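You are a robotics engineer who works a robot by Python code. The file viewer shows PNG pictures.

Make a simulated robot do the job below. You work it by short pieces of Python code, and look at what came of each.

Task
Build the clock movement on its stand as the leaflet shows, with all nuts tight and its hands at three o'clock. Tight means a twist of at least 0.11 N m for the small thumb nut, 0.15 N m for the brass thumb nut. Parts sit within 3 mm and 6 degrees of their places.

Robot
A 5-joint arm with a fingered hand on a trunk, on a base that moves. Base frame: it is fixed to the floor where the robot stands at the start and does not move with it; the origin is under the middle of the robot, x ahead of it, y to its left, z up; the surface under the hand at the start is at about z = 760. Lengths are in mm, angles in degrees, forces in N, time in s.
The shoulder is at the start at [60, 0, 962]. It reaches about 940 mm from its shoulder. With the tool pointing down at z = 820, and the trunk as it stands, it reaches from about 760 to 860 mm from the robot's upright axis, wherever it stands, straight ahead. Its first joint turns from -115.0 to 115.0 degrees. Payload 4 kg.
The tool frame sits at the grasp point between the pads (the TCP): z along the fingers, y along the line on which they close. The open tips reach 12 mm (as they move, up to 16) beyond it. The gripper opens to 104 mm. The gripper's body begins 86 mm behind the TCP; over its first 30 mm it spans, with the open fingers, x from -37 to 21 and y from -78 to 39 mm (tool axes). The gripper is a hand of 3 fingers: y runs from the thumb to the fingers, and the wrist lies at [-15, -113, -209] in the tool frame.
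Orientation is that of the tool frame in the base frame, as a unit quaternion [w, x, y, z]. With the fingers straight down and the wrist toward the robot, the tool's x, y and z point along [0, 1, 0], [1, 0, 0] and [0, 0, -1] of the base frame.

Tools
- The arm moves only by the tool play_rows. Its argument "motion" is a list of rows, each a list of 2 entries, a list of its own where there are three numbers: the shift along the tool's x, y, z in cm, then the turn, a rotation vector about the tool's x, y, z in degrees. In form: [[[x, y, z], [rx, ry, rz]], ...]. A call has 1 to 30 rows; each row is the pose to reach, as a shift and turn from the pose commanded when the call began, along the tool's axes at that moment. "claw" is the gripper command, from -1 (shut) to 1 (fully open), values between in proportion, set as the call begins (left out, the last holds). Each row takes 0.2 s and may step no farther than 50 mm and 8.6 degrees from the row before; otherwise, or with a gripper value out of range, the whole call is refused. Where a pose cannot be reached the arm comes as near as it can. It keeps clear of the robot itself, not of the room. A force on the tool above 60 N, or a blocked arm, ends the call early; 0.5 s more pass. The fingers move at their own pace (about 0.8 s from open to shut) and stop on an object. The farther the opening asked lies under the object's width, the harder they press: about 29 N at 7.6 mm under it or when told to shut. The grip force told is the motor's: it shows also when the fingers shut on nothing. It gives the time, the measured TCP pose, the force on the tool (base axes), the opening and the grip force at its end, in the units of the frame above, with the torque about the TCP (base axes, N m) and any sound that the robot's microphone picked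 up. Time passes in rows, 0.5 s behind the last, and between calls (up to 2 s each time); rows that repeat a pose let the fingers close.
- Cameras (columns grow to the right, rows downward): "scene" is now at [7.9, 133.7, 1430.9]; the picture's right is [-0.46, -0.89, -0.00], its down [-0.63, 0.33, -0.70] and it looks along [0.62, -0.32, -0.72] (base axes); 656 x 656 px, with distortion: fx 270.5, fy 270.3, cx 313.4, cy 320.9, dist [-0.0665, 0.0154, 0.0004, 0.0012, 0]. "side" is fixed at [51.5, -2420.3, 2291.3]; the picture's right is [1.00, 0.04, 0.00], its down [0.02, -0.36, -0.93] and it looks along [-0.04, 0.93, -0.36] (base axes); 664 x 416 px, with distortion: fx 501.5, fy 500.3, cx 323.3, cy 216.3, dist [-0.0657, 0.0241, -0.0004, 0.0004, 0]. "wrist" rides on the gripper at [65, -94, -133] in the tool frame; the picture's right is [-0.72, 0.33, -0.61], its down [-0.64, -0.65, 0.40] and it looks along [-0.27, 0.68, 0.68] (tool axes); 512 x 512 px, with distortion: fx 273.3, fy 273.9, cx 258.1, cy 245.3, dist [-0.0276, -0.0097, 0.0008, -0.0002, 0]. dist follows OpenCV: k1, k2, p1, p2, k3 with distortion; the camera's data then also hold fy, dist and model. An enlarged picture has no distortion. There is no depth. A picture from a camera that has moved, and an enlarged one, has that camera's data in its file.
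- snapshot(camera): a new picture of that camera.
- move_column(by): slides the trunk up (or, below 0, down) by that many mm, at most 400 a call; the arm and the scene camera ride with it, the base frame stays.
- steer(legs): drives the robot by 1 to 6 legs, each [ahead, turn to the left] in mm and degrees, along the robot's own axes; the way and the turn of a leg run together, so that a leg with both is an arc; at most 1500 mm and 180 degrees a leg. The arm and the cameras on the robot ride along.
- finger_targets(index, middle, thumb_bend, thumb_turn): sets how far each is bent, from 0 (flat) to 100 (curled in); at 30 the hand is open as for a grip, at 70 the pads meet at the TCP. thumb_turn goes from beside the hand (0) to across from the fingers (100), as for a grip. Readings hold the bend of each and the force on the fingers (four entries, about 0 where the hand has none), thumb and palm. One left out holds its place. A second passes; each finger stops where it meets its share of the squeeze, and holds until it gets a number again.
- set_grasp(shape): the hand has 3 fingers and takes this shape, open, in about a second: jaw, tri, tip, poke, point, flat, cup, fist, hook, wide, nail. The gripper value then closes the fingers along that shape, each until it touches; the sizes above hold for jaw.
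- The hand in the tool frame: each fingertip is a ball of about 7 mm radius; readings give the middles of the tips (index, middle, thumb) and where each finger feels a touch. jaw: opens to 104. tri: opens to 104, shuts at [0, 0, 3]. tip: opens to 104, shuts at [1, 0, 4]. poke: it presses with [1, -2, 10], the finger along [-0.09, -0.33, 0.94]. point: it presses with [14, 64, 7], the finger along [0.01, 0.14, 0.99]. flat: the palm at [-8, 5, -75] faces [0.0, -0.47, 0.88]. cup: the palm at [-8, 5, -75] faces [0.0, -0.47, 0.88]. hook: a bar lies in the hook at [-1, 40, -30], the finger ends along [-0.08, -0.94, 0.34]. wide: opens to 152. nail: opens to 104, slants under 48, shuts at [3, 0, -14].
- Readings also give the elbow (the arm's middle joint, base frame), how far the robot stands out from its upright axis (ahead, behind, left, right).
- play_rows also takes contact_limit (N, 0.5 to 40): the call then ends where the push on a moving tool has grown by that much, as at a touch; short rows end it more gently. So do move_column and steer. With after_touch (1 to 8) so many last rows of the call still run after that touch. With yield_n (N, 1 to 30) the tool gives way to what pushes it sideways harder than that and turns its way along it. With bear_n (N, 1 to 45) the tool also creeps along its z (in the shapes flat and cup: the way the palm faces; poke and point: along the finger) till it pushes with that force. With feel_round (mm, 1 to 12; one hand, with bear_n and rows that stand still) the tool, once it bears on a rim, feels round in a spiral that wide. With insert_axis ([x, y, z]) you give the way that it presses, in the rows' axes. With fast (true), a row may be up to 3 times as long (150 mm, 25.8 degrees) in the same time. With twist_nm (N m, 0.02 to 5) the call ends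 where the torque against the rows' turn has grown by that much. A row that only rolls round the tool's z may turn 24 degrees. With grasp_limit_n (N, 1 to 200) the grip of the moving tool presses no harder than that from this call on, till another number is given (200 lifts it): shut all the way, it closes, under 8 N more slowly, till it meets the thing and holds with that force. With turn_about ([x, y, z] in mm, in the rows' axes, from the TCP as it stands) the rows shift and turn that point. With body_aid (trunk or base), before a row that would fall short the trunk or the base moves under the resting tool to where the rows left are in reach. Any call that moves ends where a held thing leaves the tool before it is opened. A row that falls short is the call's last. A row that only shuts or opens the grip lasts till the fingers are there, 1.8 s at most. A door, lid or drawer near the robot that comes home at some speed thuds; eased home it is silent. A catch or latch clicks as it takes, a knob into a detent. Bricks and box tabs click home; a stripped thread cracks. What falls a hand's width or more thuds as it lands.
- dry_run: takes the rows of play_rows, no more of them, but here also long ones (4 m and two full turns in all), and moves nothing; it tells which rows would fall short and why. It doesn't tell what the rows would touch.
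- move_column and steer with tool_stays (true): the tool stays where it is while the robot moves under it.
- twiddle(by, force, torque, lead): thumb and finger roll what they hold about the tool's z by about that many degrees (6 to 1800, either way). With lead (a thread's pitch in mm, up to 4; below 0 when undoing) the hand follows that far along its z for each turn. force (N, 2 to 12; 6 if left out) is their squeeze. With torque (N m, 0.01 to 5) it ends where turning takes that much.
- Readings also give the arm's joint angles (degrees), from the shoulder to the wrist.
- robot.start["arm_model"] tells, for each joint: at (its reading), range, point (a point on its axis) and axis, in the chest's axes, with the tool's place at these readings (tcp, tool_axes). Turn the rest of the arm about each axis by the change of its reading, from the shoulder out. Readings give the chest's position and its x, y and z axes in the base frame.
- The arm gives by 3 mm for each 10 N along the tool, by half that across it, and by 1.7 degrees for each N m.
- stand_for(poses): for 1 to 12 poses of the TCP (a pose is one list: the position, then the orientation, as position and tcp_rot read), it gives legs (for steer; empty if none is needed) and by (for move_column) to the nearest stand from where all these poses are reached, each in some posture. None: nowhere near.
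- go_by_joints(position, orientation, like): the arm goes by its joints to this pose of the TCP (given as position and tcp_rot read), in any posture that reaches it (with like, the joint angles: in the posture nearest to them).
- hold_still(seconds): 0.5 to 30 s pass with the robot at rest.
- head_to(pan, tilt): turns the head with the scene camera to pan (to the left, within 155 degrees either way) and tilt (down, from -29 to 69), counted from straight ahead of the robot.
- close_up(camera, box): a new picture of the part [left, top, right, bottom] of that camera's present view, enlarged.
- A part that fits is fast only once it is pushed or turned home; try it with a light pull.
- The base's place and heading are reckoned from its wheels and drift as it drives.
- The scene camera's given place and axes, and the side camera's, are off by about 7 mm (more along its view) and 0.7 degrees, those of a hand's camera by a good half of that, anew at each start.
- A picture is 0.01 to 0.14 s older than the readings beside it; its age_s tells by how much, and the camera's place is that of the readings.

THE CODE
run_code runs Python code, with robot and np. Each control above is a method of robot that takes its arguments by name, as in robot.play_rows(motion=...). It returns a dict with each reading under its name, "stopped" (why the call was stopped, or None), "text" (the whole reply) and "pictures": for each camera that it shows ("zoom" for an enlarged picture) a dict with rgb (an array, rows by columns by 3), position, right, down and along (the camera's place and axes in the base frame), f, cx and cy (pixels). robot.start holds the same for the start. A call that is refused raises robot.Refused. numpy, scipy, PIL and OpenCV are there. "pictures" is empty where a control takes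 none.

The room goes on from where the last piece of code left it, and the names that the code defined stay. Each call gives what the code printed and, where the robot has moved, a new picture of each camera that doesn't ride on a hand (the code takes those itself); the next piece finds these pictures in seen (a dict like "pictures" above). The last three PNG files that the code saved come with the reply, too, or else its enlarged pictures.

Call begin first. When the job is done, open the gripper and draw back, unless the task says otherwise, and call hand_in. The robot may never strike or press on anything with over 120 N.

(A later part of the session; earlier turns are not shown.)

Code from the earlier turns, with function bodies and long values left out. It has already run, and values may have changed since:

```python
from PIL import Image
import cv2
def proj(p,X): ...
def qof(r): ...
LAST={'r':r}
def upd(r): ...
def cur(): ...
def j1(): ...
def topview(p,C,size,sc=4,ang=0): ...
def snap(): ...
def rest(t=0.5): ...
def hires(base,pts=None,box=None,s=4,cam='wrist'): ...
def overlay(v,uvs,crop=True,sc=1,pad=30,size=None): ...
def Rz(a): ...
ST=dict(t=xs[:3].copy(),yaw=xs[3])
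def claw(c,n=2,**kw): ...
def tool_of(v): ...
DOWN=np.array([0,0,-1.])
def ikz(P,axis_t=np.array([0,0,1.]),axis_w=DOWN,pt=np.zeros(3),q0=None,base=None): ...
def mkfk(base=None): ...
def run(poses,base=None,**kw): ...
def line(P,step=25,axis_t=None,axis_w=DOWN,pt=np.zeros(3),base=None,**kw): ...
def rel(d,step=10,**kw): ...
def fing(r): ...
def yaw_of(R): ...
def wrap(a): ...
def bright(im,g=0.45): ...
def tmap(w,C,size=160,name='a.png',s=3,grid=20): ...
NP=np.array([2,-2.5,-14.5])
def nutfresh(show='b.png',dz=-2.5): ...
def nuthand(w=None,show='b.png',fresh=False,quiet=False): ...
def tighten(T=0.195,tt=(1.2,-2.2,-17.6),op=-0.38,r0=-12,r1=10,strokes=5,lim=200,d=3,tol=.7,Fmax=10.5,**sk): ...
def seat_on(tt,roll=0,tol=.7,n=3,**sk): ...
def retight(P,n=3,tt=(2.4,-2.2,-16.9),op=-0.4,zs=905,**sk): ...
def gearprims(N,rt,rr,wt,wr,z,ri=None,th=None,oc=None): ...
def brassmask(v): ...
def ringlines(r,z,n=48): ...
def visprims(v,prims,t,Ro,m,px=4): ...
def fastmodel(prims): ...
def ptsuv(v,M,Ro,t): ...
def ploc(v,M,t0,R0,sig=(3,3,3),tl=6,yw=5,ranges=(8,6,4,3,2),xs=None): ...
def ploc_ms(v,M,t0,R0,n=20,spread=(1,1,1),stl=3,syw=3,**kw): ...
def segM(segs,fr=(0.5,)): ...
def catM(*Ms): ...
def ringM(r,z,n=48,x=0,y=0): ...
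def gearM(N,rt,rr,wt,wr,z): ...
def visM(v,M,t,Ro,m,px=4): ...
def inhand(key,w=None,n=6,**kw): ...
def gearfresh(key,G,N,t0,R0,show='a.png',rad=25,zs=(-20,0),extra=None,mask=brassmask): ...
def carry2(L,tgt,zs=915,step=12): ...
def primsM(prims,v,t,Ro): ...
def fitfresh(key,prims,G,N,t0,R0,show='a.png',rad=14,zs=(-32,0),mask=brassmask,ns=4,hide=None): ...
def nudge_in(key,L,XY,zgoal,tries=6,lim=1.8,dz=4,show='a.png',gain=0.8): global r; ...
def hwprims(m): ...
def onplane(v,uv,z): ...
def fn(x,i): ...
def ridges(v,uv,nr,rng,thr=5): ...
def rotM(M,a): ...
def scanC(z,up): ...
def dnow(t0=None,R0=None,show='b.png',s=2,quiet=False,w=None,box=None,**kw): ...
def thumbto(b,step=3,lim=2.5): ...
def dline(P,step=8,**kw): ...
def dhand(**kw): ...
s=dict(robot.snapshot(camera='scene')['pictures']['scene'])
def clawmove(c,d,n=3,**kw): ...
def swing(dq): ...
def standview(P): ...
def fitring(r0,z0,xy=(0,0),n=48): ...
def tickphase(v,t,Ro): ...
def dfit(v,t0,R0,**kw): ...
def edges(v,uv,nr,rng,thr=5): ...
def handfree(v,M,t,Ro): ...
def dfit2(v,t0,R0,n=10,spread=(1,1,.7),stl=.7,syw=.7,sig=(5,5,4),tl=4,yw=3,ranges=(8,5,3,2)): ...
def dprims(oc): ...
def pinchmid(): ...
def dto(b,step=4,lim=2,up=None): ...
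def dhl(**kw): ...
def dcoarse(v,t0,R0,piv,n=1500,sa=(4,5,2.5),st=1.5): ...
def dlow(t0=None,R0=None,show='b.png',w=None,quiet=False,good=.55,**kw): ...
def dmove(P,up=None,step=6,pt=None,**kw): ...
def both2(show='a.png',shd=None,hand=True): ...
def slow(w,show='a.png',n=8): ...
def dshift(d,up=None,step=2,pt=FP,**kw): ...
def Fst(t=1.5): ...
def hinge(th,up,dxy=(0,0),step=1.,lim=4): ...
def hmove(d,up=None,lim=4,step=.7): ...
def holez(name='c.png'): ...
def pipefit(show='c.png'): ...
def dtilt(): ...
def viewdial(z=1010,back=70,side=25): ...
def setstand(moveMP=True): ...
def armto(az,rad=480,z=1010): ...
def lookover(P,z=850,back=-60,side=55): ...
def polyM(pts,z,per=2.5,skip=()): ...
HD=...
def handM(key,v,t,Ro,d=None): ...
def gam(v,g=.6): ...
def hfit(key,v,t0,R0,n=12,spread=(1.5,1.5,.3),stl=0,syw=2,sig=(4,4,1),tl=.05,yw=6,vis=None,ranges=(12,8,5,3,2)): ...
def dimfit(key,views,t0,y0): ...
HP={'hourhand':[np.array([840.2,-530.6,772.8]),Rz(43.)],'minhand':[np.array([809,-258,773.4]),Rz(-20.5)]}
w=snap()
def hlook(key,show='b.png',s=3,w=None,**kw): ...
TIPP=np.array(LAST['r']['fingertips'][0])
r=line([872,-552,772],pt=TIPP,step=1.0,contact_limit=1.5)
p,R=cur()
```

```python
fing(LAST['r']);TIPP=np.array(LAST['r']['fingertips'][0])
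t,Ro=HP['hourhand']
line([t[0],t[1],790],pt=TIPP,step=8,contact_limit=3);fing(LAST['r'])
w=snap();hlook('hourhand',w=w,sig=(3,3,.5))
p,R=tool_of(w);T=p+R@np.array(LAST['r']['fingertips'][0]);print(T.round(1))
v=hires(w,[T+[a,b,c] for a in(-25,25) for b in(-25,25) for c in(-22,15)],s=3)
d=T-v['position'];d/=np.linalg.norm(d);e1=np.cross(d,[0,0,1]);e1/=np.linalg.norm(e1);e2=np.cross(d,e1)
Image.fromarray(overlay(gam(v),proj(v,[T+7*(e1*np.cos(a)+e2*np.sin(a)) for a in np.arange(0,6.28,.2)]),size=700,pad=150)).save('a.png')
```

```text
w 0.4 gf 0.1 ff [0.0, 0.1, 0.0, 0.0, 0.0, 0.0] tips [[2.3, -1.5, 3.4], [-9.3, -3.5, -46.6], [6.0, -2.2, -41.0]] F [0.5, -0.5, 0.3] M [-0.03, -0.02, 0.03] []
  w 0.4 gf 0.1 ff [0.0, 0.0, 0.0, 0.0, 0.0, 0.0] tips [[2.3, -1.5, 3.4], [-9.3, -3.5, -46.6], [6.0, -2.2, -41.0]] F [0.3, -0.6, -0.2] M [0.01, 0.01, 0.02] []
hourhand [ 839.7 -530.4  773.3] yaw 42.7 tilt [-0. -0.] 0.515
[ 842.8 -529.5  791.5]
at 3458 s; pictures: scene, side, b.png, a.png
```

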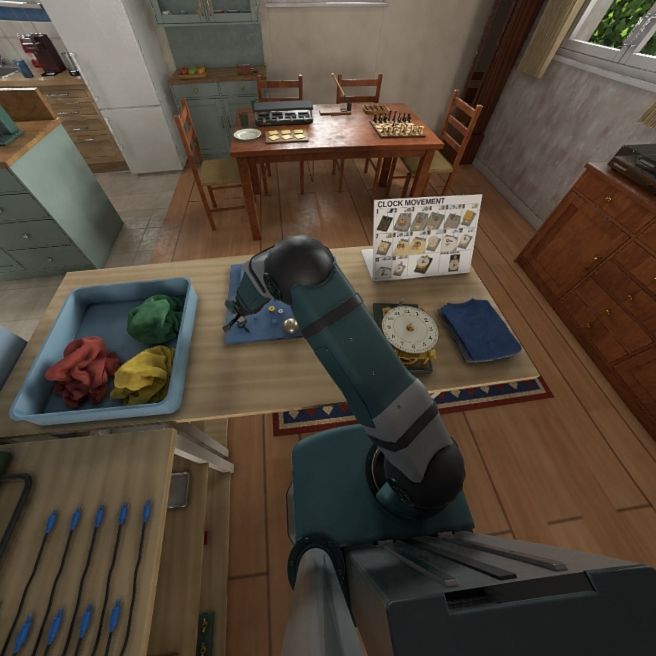

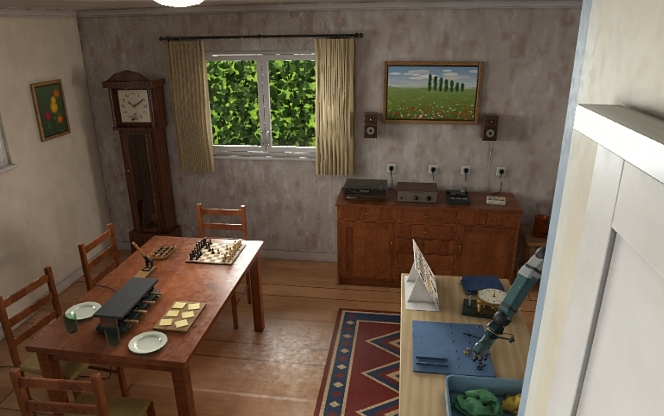

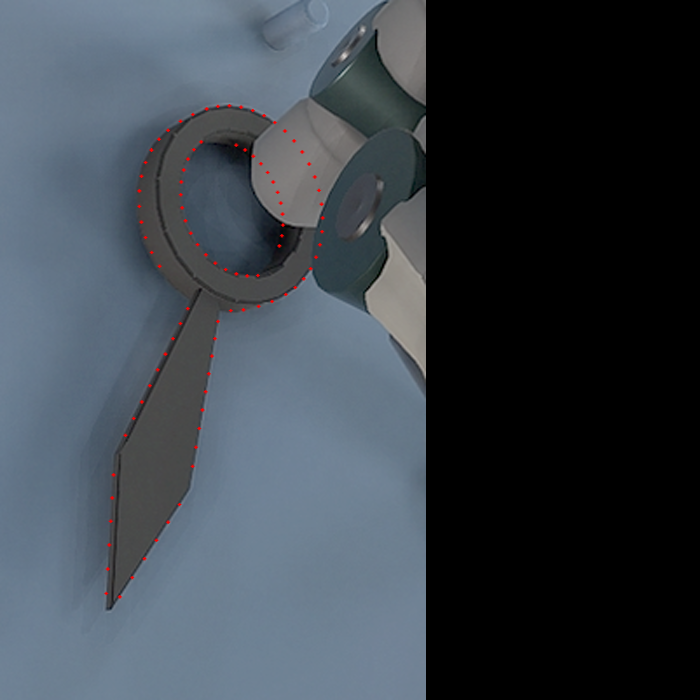

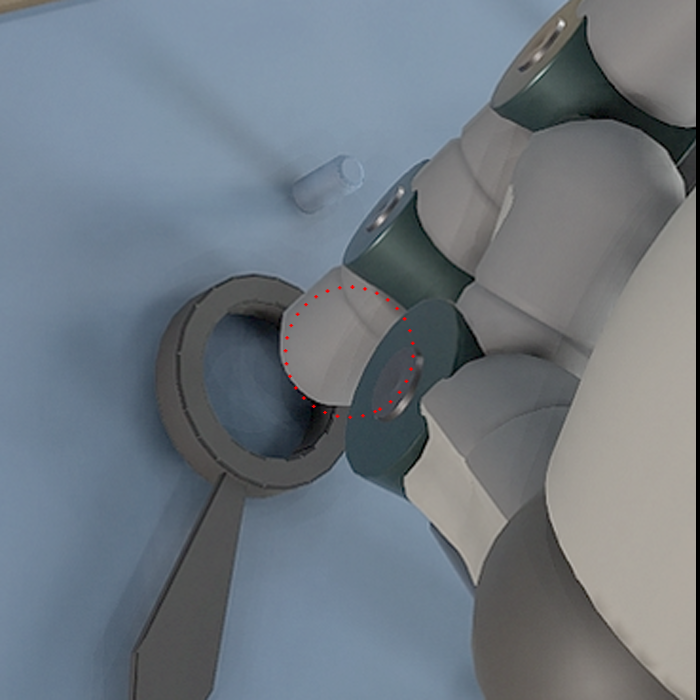

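```python
def tipnow():
    p,R=cur();return p+R@np.array(LAST['r']['fingertips'][0])
def tipto(P,step=3,**kw):
    r=line(P,pt=np.array(LAST['r']['fingertips'][0]),step=step,**kw);return r
tipto([840.3,-529.7,784],contact_limit=2);print(tipnow().round(1))
r=tipto([840.6,-529.6,776.8],step=1.2,contact_limit=1.5);print(tipnow().round(1),r['ft_force'])
if not r['stopped']:
    r=tipto([874,-535,776.8],step=2.5,contact_limit=3);print(tipnow().round(1),r['ft_force'])
    T=tipnow();tipto([T[0]-2.5,T[1]+.4,777],step=2);T=tipnow()
    tipto([T[0],T[1],790],step=3);tipto([T[0]-15,T[1]+10,830],step=15)
    HP['hourhand'][0]=np.array([871,-534.5,772.8]);hlook('hourhand',n=25,spread=(2,2,.2),syw=8,yw=20,sig=(5,5,.5))
```

```text
[ 838.6 -529.   782.7]
[ 841.6 -528.   778.4] [0.0, -0.4, 0.2]
STOP: stopped in row 14: the force on the tool changed by as much as was asked; the commanded pose now lies on the row's line, as far along as the tool got
[ 869.1 -539.2  775.9] [-1.0, 0.3, 0.6]
hourhand [ 871.3 -538.8  772.8] yaw 41.4 tilt [-0. -0.] 0.195
at 3467 s; pictures: scene, side, b.png
```

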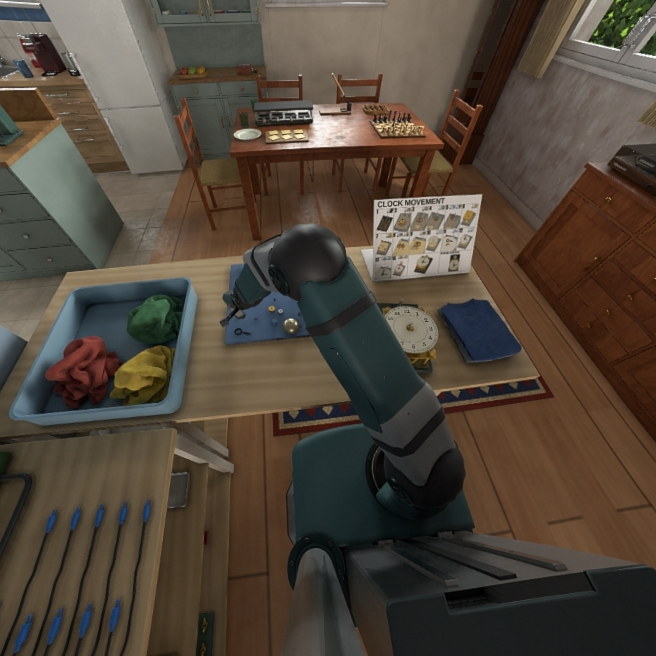

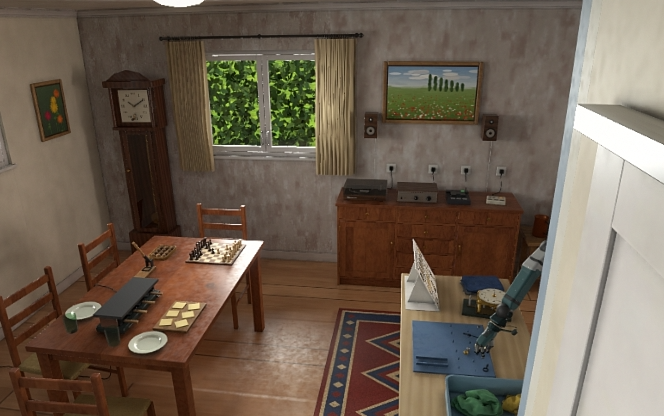

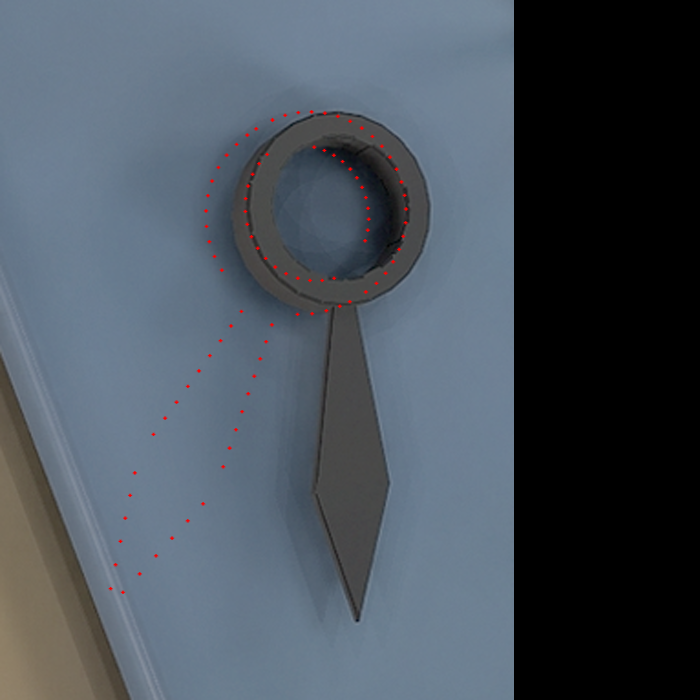

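```python
HP['hourhand']=[np.array([867,-537,772.8]),Rz(70)]
hlook('hourhand',n=25,spread=(2,2,.2),syw=4,yw=20,sig=(5,5,.5))
print(LAST['r']['fingertips'], j1(), ST)
```

```text
hourhand [ 867.5 -537.8  772.4] yaw 71.6 tilt [-0. -0.] 0.62
[[1.2, -0.8, 2.9], [-9.3, -3.5, -46.6], [6.0, -2.2, -41.0]] [1338.2  -147.66 1096.5 ] {'t': array([952.87,  10.35, 783.5 ]), 'yaw': 83.84095935757023}
at 3467 s; pictures: b.png
```

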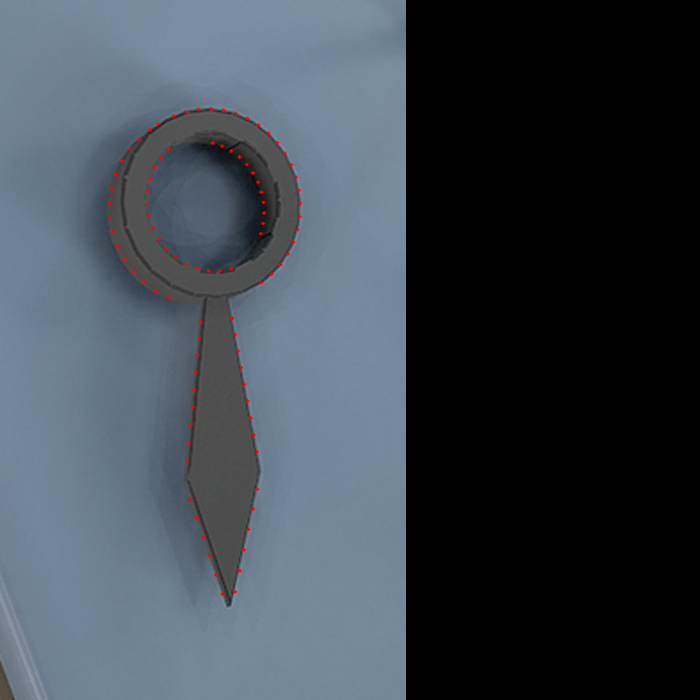

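```python
TIPP=np.array([1.8,0.3,3.0])
def spin(key,ytgt,rad=35,lat=10.9,zup=.9,lead=6):
    t,Ro=HP[key];y0=yaw_of(Ro);dy=wrap(ytgt-y0);sg=np.sign(dy)
    def Pt(y,extra=0):
        c=t[:2]+3.0*(Rz(y)[:2,0]-Rz(y0)[:2,0]);return c+Rz(y)[:2,:2]@[rad,-sg*(lat+extra)]
    S=Pt(y0,lead);p,R=cur()
    line([*S,max(800,0)],pt=TIPP,step=15);line([*S,783],pt=TIPP,step=6,contact_limit=3)
    r=line([*S,772],pt=TIPP,step=1.,contact_limit=1.4);p,R=cur();zc=(p+R@TIPP)[2];print('touch z %.1f'%zc);zc+=zup
    q=qof(LAST['r']);F=mkfk(None);poses=[];n=max(2,int(abs(np.radians(dy))*abs(rad)/3))
    for P in [S,S,Pt(y0,lead/2)]+[Pt(y0+dy*i/n) for i in range(n+1)]+[Pt(y0+dy)]:
        q=ikz(np.array([*P,zc]),np.array([0,0,1.]),DOWN,TIPP,q,None);poses.append(F(q))
    r=run(poses,contact_limit=4);print('F',r['ft_force'])
    B=Pt(y0+dy,5);line([*B,zc+1.5],pt=TIPP,step=3);line([*B,795],pt=TIPP,step=8)
    HP[key]=[np.r_[t[:2]+3.0*(Rz(y0+dy)[:2,0]-Rz(y0)[:2,0]),t[2]],Rz(y0+dy)]
def azof(P): d=np.array(P)[:2]-j1()[:2];return np.degrees(np.arctan2(d[1],d[0]))%360
print(azof(HP['hourhand'][0]),azof(ST['t']))
spin('hourhand',143)
lookover(HP['hourhand'][0],z=835,back=-10,side=45)
hlook('hourhand',n=40,spread=(3,3,.2),syw=6,yw=20,sig=(6,6,.5))
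print('need',wrap(ST['yaw']+azof(HP['hourhand'][0])-azof(ST['t'])))
```

```text
219.6544332149481 157.70351559581695
STOP: stopped in row 9: the force on the tool changed by as much as was asked; the commanded pose now lies on the row's line, as far along as the tool got
touch z 777.5
F [0.4, -0.6, 0.4]
hourhand [ 871.6 -536.2  772.5] yaw 152.0 tilt [-0.  0.] 0.137
need 145.67323295264782
at 3478 s; pictures: scene, side, b.png
```

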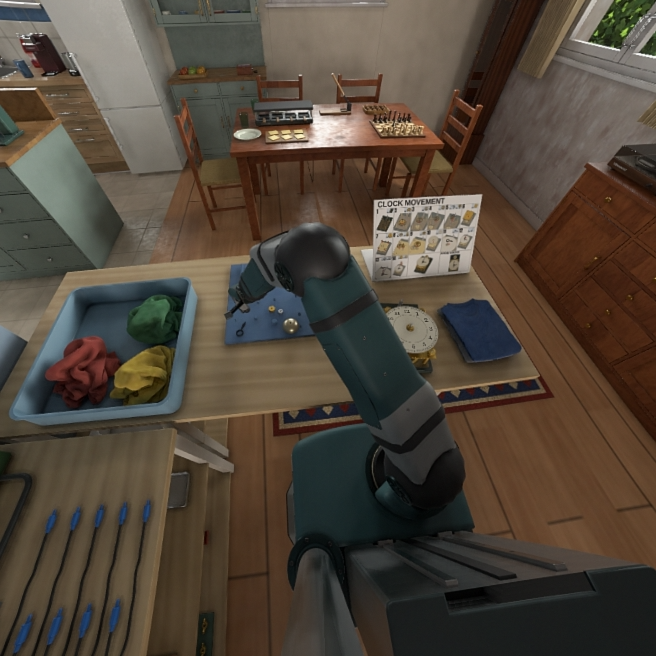

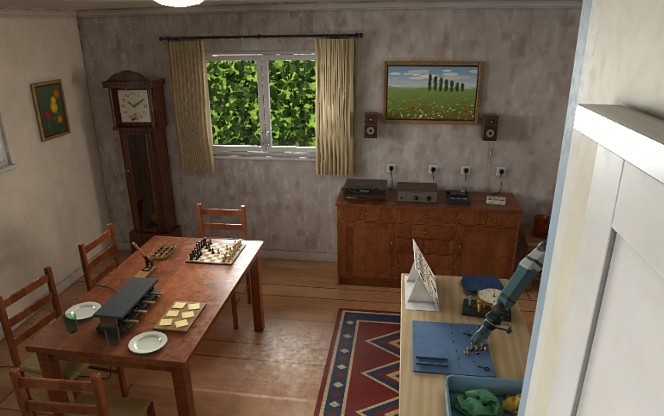

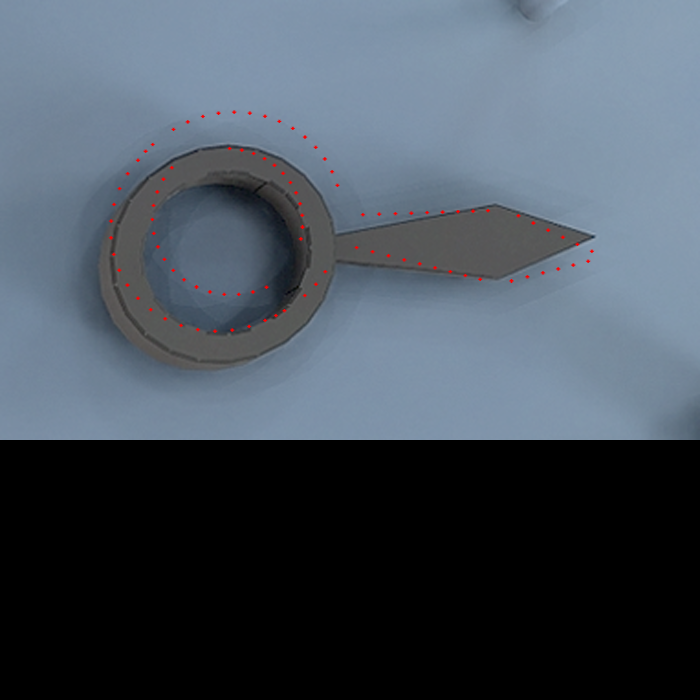

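```python
def hmask(key,yaw,sc,n):
    d=HD[key];m=np.zeros((n,n),np.float32);c=(n-1)/2;f=lambda P:np.round((np.c_[P[:,1],P[:,0]]*sc+c)*16).astype(np.int32)
    R2=Rz(yaw)[:2,:2];a=np.linspace(0,6.283,40);ci=np.c_[np.cos(a),np.sin(a)]
    pts=np.array(d['pts'],float);cv2.fillPoly(m,[f(pts[:5]@R2.T)],1,shift=4)
    if len(pts)>5: cv2.fillPoly(m,[f(pts[5:]@R2.T)],1,shift=4)
    cv2.fillPoly(m,[f(ci*d['R'])],1,shift=4);cv2.fillPoly(m,[f(ci*d.get('ri',2.8))],0,shift=4);return m
def hcoarse(key,w,yr=40,tr=15):
    t0,R0=HP[key];L=HD[key]['pts'][2][0]+3;sc=2;size=2*(L+tr);C=np.r_[t0[:2],t0[2]-1.2]
    v=hires(w,[C+[a,b,0] for a in(-size/2,size/2) for b in(-size/2,size/2)],s=2);im,f=topview(v,C,size,sc=sc);g=im.astype(np.float32).max(2)
    dark=np.clip(1-g/np.median(g),0,.5).astype(np.float32);best=[];n=int(2*L*sc)|1
    for y in np.arange(-yr,yr+.1,1.5)+yaw_of(R0):
        m=hmask(key,y,sc,n);k=m-cv2.GaussianBlur(m,(0,0),4);s=cv2.matchTemplate(dark,k,cv2.TM_CCORR);j=np.unravel_index(s.argmax(),s.shape);best.append((s.max(),y,j))
    s,y,j=max(best,key=lambda a:a[0]);P=f((j[1]+(n-1)/2,j[0]+(n-1)/2));HP[key]=[np.r_[P[:2],t0[2]],Rz(y)];return P,y
def hfind(key,**kw):
    w=snap();P,y=hcoarse(key,w,**kw);return hlook(key,w=w,n=12,spread=(.7,.7,.2),syw=1,yw=10,sig=(5,5,.5))
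hfind('hourhand');print('need',wrap(ST['yaw']+azof(HP['hourhand'][0])-azof(ST['t'])))
```

```text
hourhand [ 874.4 -532.4  773. ] yaw 160.3 tilt [0. 0.] 0.677
need 145.81503451820078
at 3478 s; pictures: b.png
```

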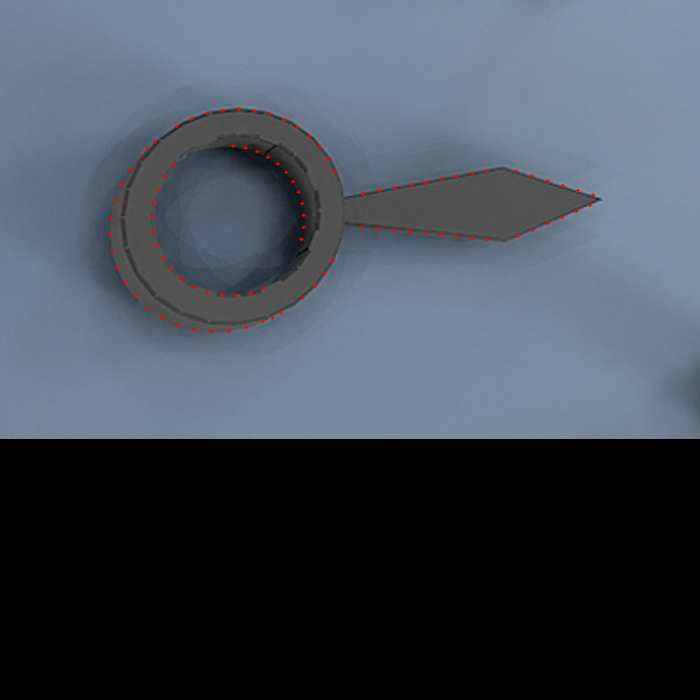

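```python
spin('hourhand',148.5)
lookover(HP['hourhand'][0],z=835,back=-10,side=45)
hfind('hourhand');print('need',wrap(ST['yaw']+azof(HP['hourhand'][0])-azof(ST['t'])))
```

```text
STOP: stopped in row 9: the force on the tool changed by as much as was asked; the commanded pose now lies on the row's line, as far along as the tool got
touch z 776.3
F [0.9, -0.4, -0.4]
hourhand [ 873.5 -532.7  773.5] yaw 144.3 tilt [-0.  0.] 0.702
need 145.80120350049634
at 3487 s; pictures: scene, side, b.png
```

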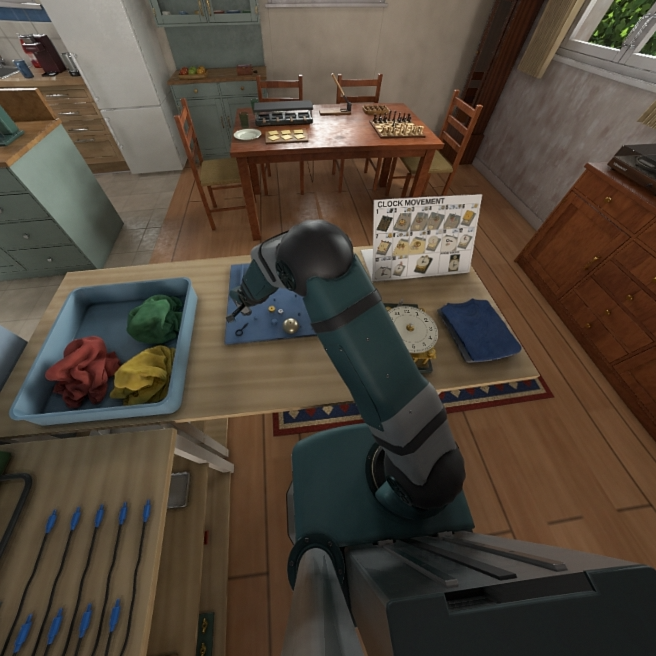

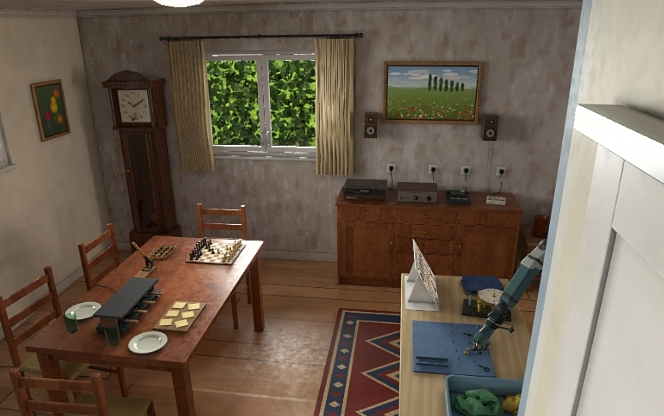

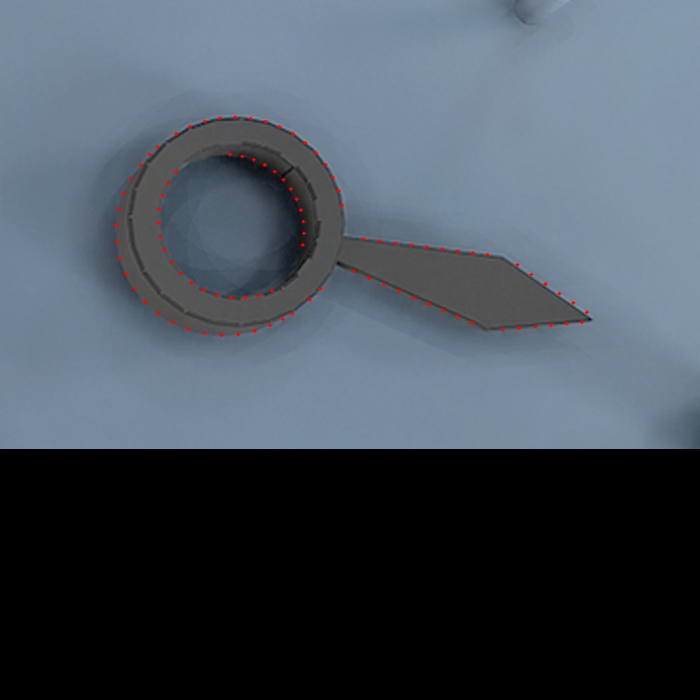

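```python
t=HP['hourhand'][0]
line([t[0],t[1],860],step=15)
r=upd(robot.set_grasp(shape='nail'));fing(r)
for c in(-.5,-.3):
    r=claw(c,4,grasp_limit_n=200);fing(r)
```

```text
w 95.9 gf 0.0 ff [0.1, 0.0, 0.0, 0.0, 0.0, 0.0] tips [[0.2, 55.1, 3.6], [-9.3, -3.5, -46.6], [1.1, -55.7, 2.5]] F [0.4, -0.7, -0.6] M [-0.03, -0.02, 0.0] []
  w 26.5 gf 0.1 ff [0.0, 0.0, 0.0, 0.0, 0.0, 0.0] tips [[2.2, 20.2, -14.1], [-8.9, -3.9, -46.5], [2.7, -20.7, -14.3]] F [-0.2, 0.5, 1.4] M [0.04, 0.01, 0.01] []
  w 36.1 gf 0.0 ff [0.0, 0.0, 0.1, 0.0, 0.0, 0.0] tips [[0.4, 24.4, -13.9], [-8.9, -3.9, -46.5], [0.7, -25.9, -15.9]] F [0.0, 0.6, -0.1] M [-0.02, -0.03, 0.01] []
at 3493 s; pictures: scene, side
```

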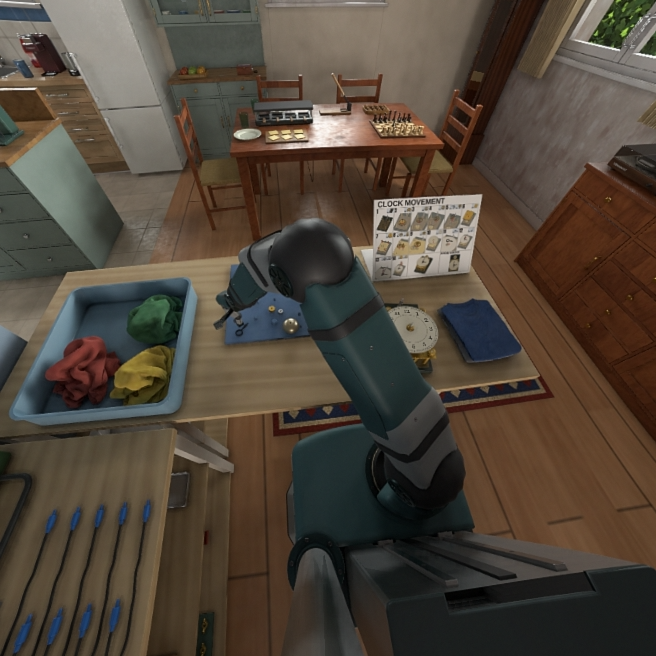

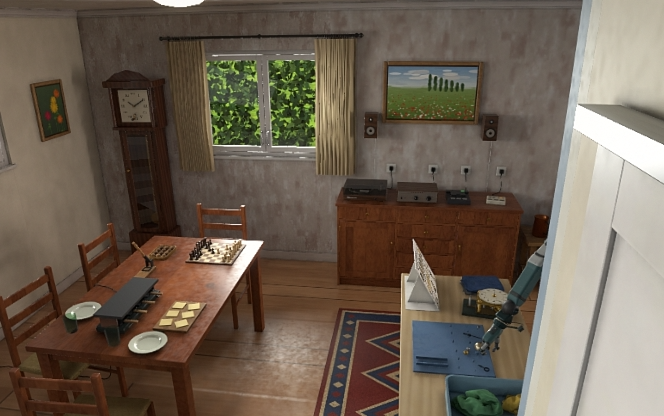

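```python
def hvis(v,M,t,Ro):
    X=t+M[0]@Ro.T;uv=np.atleast_2d(proj(v,X));p,R=tool_of(v);T=np.array(LAST['r']['fingertips']);o=v['position'];d=X-o;L=np.linalg.norm(d,axis=1);d/=L[:,None];ok=np.ones(len(X),bool)
    Th=T[2];Ti=T[0]
    for c,rad in [(Th,8.),(Th+[0,-8,-3],9.5),(Th+[0,-16,-6],11),(Th+[0,-20,-16],12),(Th+[0,-20,-30],13),(Th+[0,-20,-45],14),(np.array([-3,-28,-72]),28)]:
        ok&=np.linalg.norm(np.cross(p+R@c-o,d),axis=1)>rad
    return M[0][ok],M[1][ok]
t=HP['hourhand'][0]
line([t[0],t[1],800],pt=NP,step=12,contact_limit=3)
line([t[0],t[1],785],pt=NP,step=5,contact_limit=3)
w=snap();hlook('hourhand',w=w,s=4,vis=hvis,sig=(3,3,.7));p,R=tool_of(w);print('in tool',(R.T@(HP['hourhand'][0]-p)).round(1));fing(LAST['r'])
Image.fromarray(bright(hires(w,box=[130,130,400,400],s=3)['rgb'],.7)).save('a.png')
```

```text
hourhand [ 875.7 -534.2  774.3] yaw 144.7 tilt [0. 0.] 0.518
in tool [ 5.2 -2.2 -3.4]
  w 36.1 gf 0.0 ff [0.0, 0.0, 0.0, 0.1, 0.0, 0.0] tips [[0.4, 24.4, -13.9], [-8.9, -3.9, -46.5], [0.7, -25.9, -15.9]] F [0.0, -0.6, 0.3] M [-0.01, -0.02, 0.01] []
at 3498 s; pictures: scene, side, b.png, a.png
```

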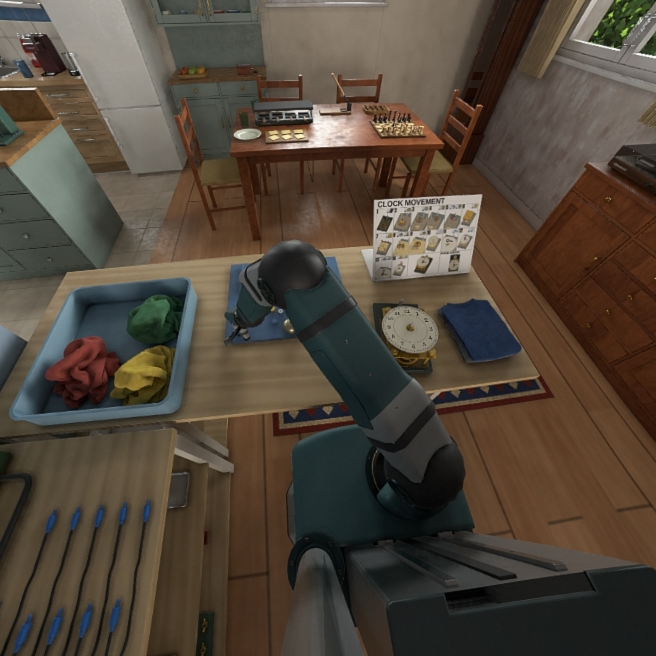

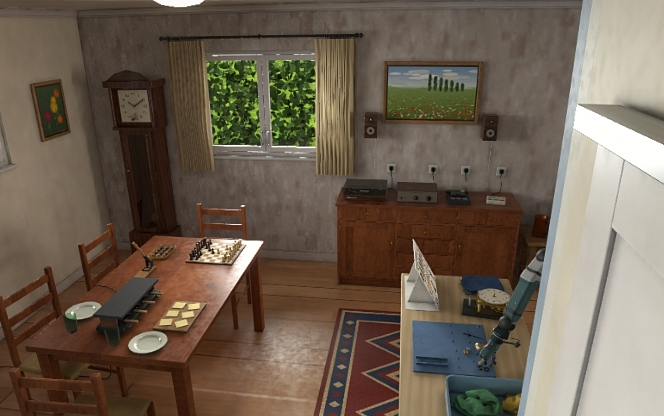

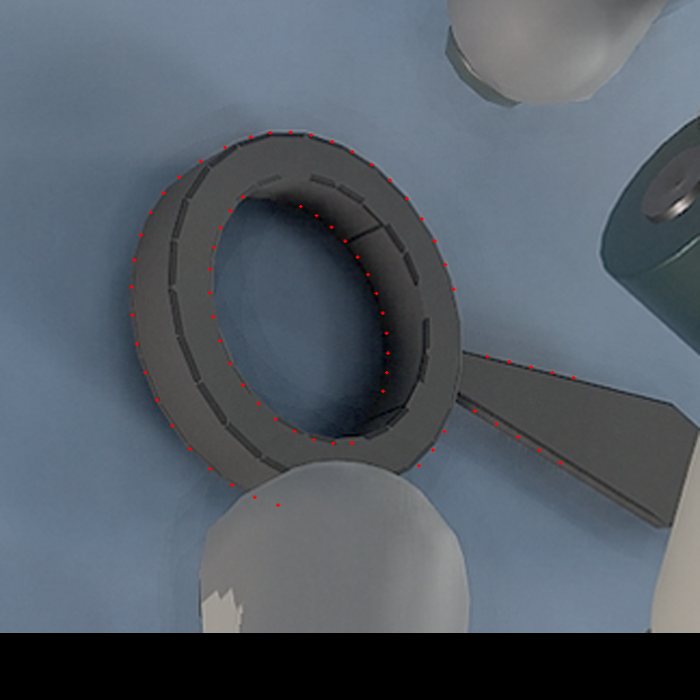

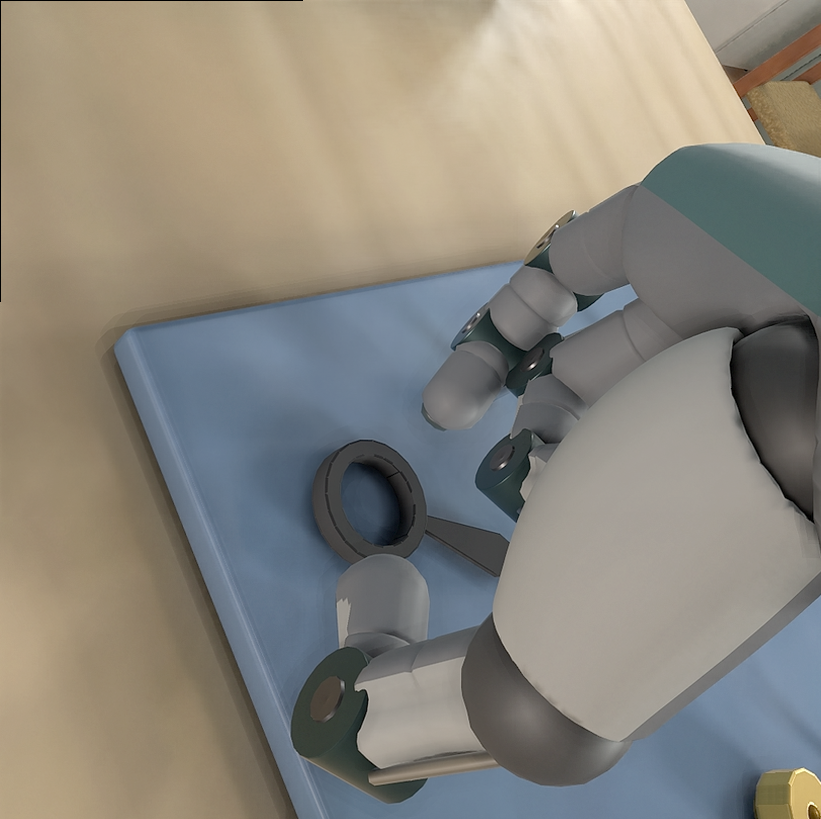

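```python
p,R=cur();e=R@np.array([2.4,.6,0]);P=p+R@NP+e
line([P[0],P[1],781],pt=NP,step=2,contact_limit=3)
w=snap();hlook('hourhand',w=w,s=4,vis=hvis,sig=(3,3,.7),show=None);p,R=tool_of(w);print('in tool',(R.T@(HP['hourhand'][0]-p)).round(1))
p,R=cur();P=p+R@NP
r=line([P[0],P[1],771],pt=NP,step=1.,contact_limit=2);p,R=cur();print('touch NP',(p+R@NP).round(1),r['ft_force']);fing(r)
w=snap();hlook('hourhand',w=w,s=4,vis=hvis,sig=(3,3,.7));p,R=tool_of(w);print('in tool',(R.T@(HP['hourhand'][0]-p)).round(1))
```

```text
hourhand [ 873.7 -534.1  772.2] yaw 143.0 tilt [0. 0.] 0.598
in tool [ 2.9 -1.1 -6.5]
STOP: stopped in row 7: the force on the tool changed by as much as was asked; the commanded pose now lies on the row's line, as far along as the tool got
touch NP [ 873.9 -533.6  777.5] [-0.3, 0.2, 1.8]
  w 36.0 gf 0.0 ff [1.1, 0.0, 0.0, 0.0, 0.0, 0.1] tips [[0.4, 24.4, -13.9], [-8.9, -3.9, -46.5], [0.7, -25.9, -15.9]] F [-0.3, 0.2, 1.8] M [-0.03, 0.04, 0.01] [('touch', [[4.6, 20.8, -6.2], None, None])]
hourhand [ 873.2 -534.4  772.3] yaw 146.5 tilt [-0.  0.] 0.599
in tool [  2.5  -1.2 -10.3]
at 3501 s; pictures: scene, side, b.png
```

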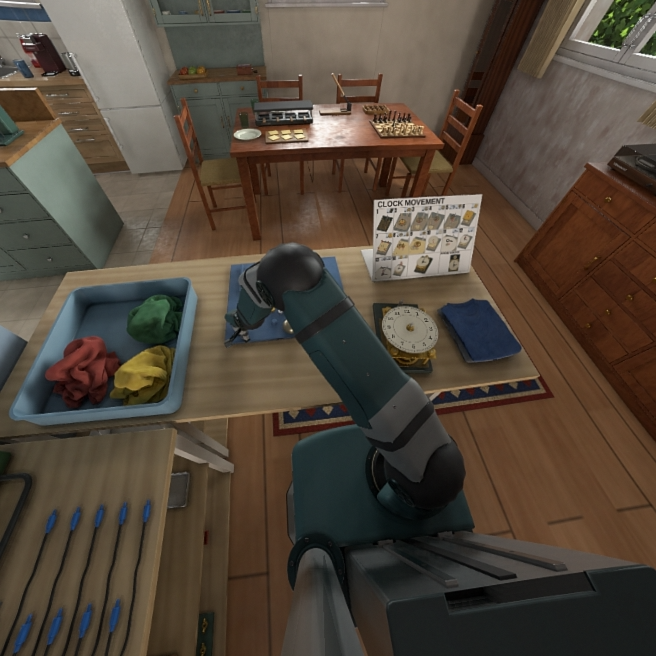

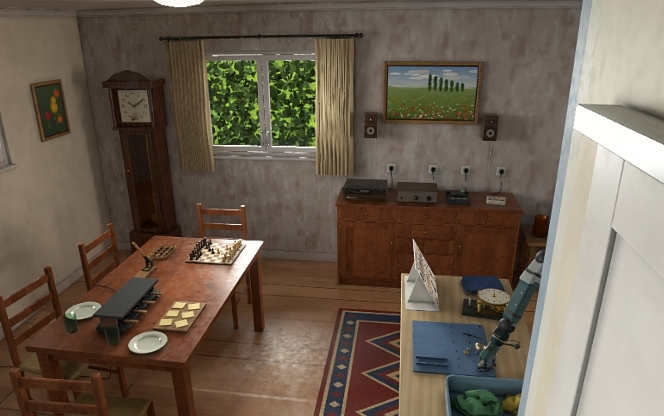

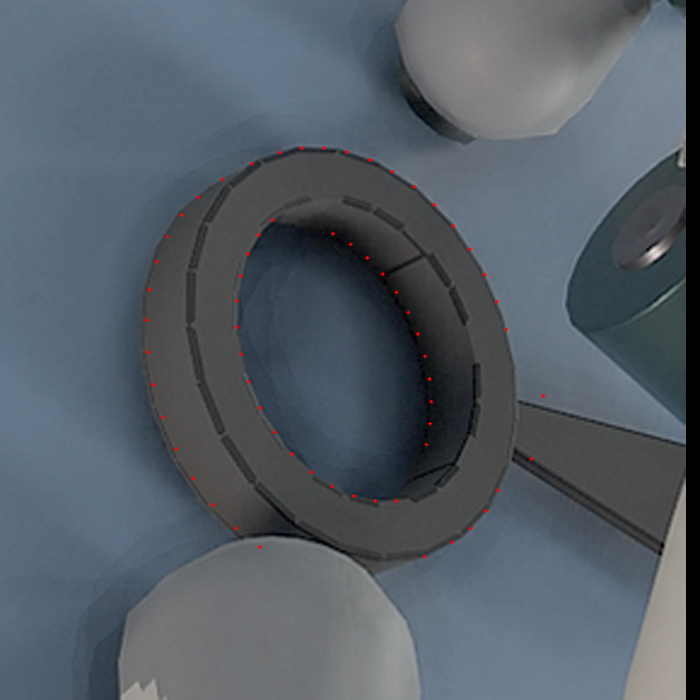

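```python
def hheld(key,show='b.png',w=None,tilt=True,s=4,quiet=False,n=14,stl=4,spread=(1,1,1),syw=3):
    w=snap() if w is None else w;p,R=tool_of(w);t0=p+R@HH['tt'];R0=R@HH['Rt'];d=HD[key]
    pts=[t0+R0@[a,b,0] for a,b in d['pts']]+[t0+[a,b,0] for a in(-20,20) for b in(-20,20)]
    v=gam(hires(w,pts,s=s));t,Ro,info=hfit(key,v,t0,R0,n=n,spread=spread,stl=stl,syw=syw,sig=(3,3,2),tl=10,yw=8,vis=hvis)
    if info['score']>.3: HH.update(tt=R.T@(t-p),Rt=R.T@Ro,t=t,R=Ro)
    if not quiet: print(key,'in tool',(R.T@(t-p)).round(1),'world',t.round(1),'yaw %.1f'%yaw_of(Ro),'tilt',np.degrees(np.arcsin(Ro[:2,2])).round(1),'tilt in tool',np.degrees(np.arcsin((R.T@Ro)[:2,2])).round(1),info['score'])
    if show: Image.fromarray(overlay(v,info['uv'],size=700,pad=90)).save(show)
    return info['score']
p,R=tool_of(w);HH=dict(tt=R.T@(HP['hourhand'][0]-p),Rt=R.T@Rz(144.3))
r=claw(-1,7,grasp_limit_n=5,bear_n=3);fing(r);print(r['position'],r['stopped'])
hheld('hourhand',show='a.png')
r=rel([0,0,7],step=3.5);fing(r);print(r['position'])
hheld('hourhand')
```

```text
w 18.9 gf 4.8 ff [6.5, 0.0, 0.1, 0.0, 7.3, 0.0] tips [[3.8, 13.0, -13.4], [-9.5, -3.1, -56.2], [1.9, -21.8, -15.0]] F [0.3, 1.2, 2.8] M [-0.01, -0.05, 0.0] [('touch', [[1.2, 7.7, -9.3], None, [-0.3, -16.3, -8.9]])]
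[871.1, -532.4, 763.3] None
hourhand in tool [  3.1  -4.5 -11. ] world [ 876.7 -532.1  773.2] yaw 152.8 tilt [-0.3  1. ] tilt in tool [-1.  -0.4] 0.493
  w 18.9 gf 5.3 ff [5.4, 0.0, 0.1, 0.0, 5.4, 0.0] tips [[3.8, 13.0, -13.4], [-9.5, -3.1, -56.2], [1.9, -21.8, -15.0]] F [0.9, 0.5, 0.7] M [-0.01, -0.01, 0.0] [('touch', [[-0.2, 8.0, -9.6], None, [-0.9, -15.5, -8.4]])]
[871.1, -532.4, 767.8]
hourhand in tool [  3.9  -5.9 -11.3] world [ 877.5 -532.2  778.9] yaw 151.9 tilt [ 2.3 -0.5] tilt in tool [ 1.9 -1.6] 0.626
at 3505 s; pictures: scene, side, a.png, b.png
```

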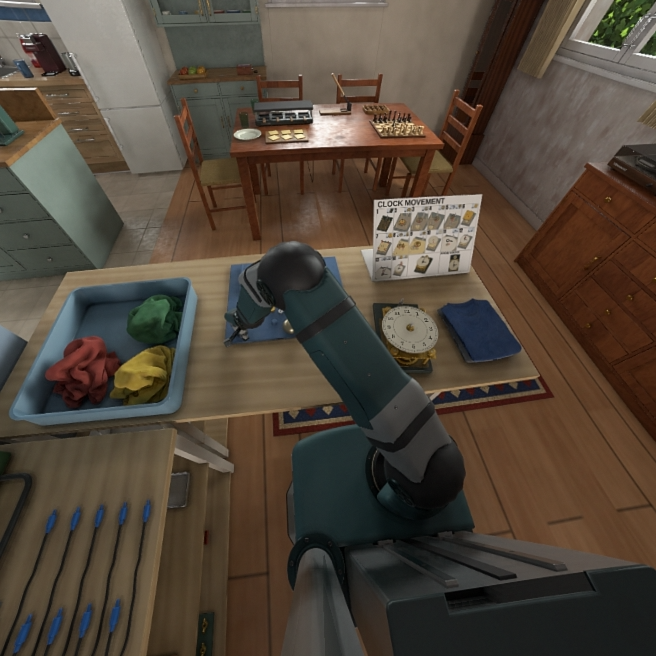

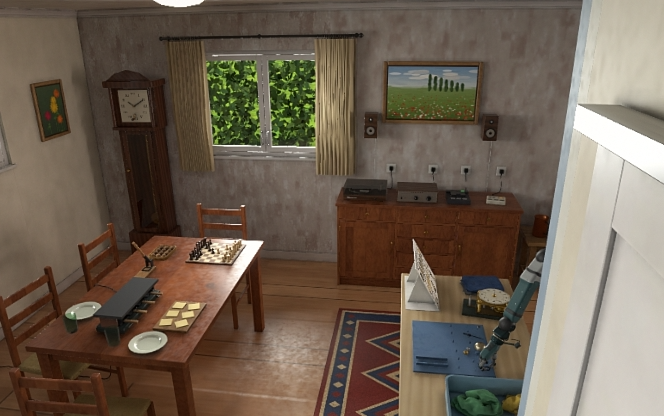

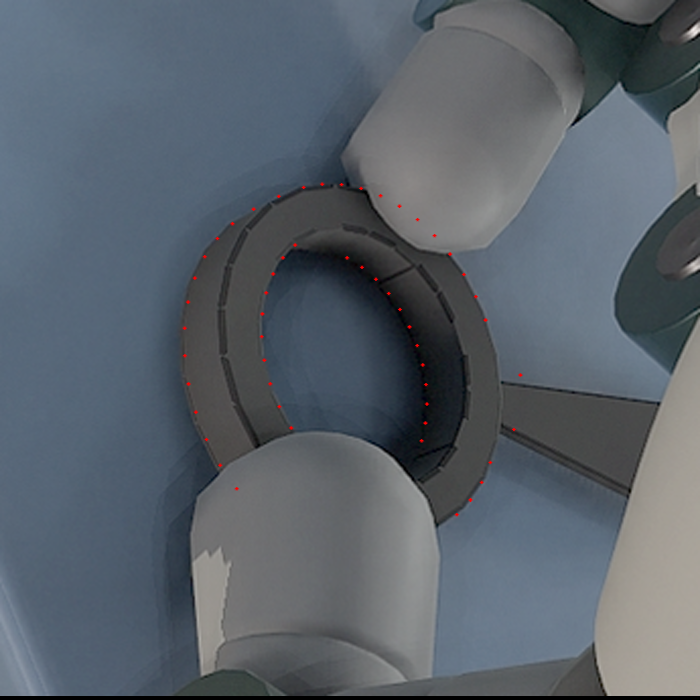

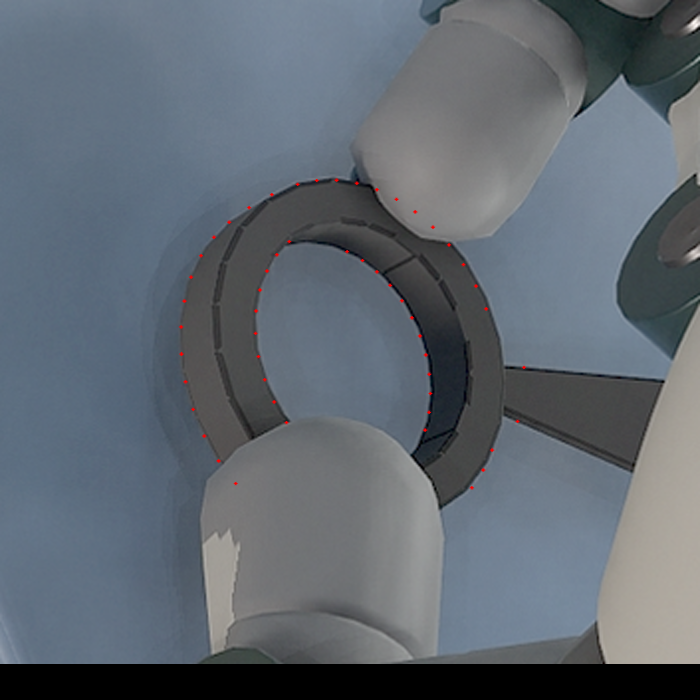

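```python
def hvis(v,M,t,Ro):
    X=t+M[0]@Ro.T;uv=np.atleast_2d(proj(v,X));H,W=v['rgb'].shape[:2];p,R=tool_of(v);T=np.array(LAST['r']['fingertips']);o=v['position'];d=X-o;L=np.linalg.norm(d,axis=1);d/=L[:,None];ok=np.ones(len(X),bool)
    Th=T[2];Ti=T[0]
    for c,rad in [(Th,7.5),(Th+[0,-8,-3],8),(Th+[0,-16,-6],9),(Th+[0,-20,-16],10),(Th+[0,-20,-30],11),(Th+[0,-20,-45],12),(np.array([-3,-28,-72]),PALM),(Ti,7.5)]:
        ok&=np.linalg.norm(np.cross(p+R@c-o,d),axis=1)>rad
    return M[0][ok],M[1][ok]
PALM=23
r=rest(6);fing(r)
hheld('hourhand');print('need',wrap(ST['yaw']+azof(HH['t'])-azof(ST['t'])))
```

```text
w 18.9 gf 5.3 ff [6.3, 0.0, 0.0, 0.0, 6.3, 0.0] tips [[2.6, 12.2, -13.5], [-9.3, -2.4, -56.2], [0.0, -22.0, -14.6]] F [-0.5, 0.5, 0.3] M [0.01, 0.0, 0.01] [('touch', [[-1.4, 8.5, -8.7], None, [-3.0, -15.4, -7.9]])]
hourhand in tool [  3.   -5.8 -11.6] world [ 876.9 -531.6  779.2] yaw 154.5 tilt [ 1.2 -2.7] tilt in tool [2.9 0.7] 0.761
need 145.90474021868738
at 3511 s; pictures: scene, side, b.png
```

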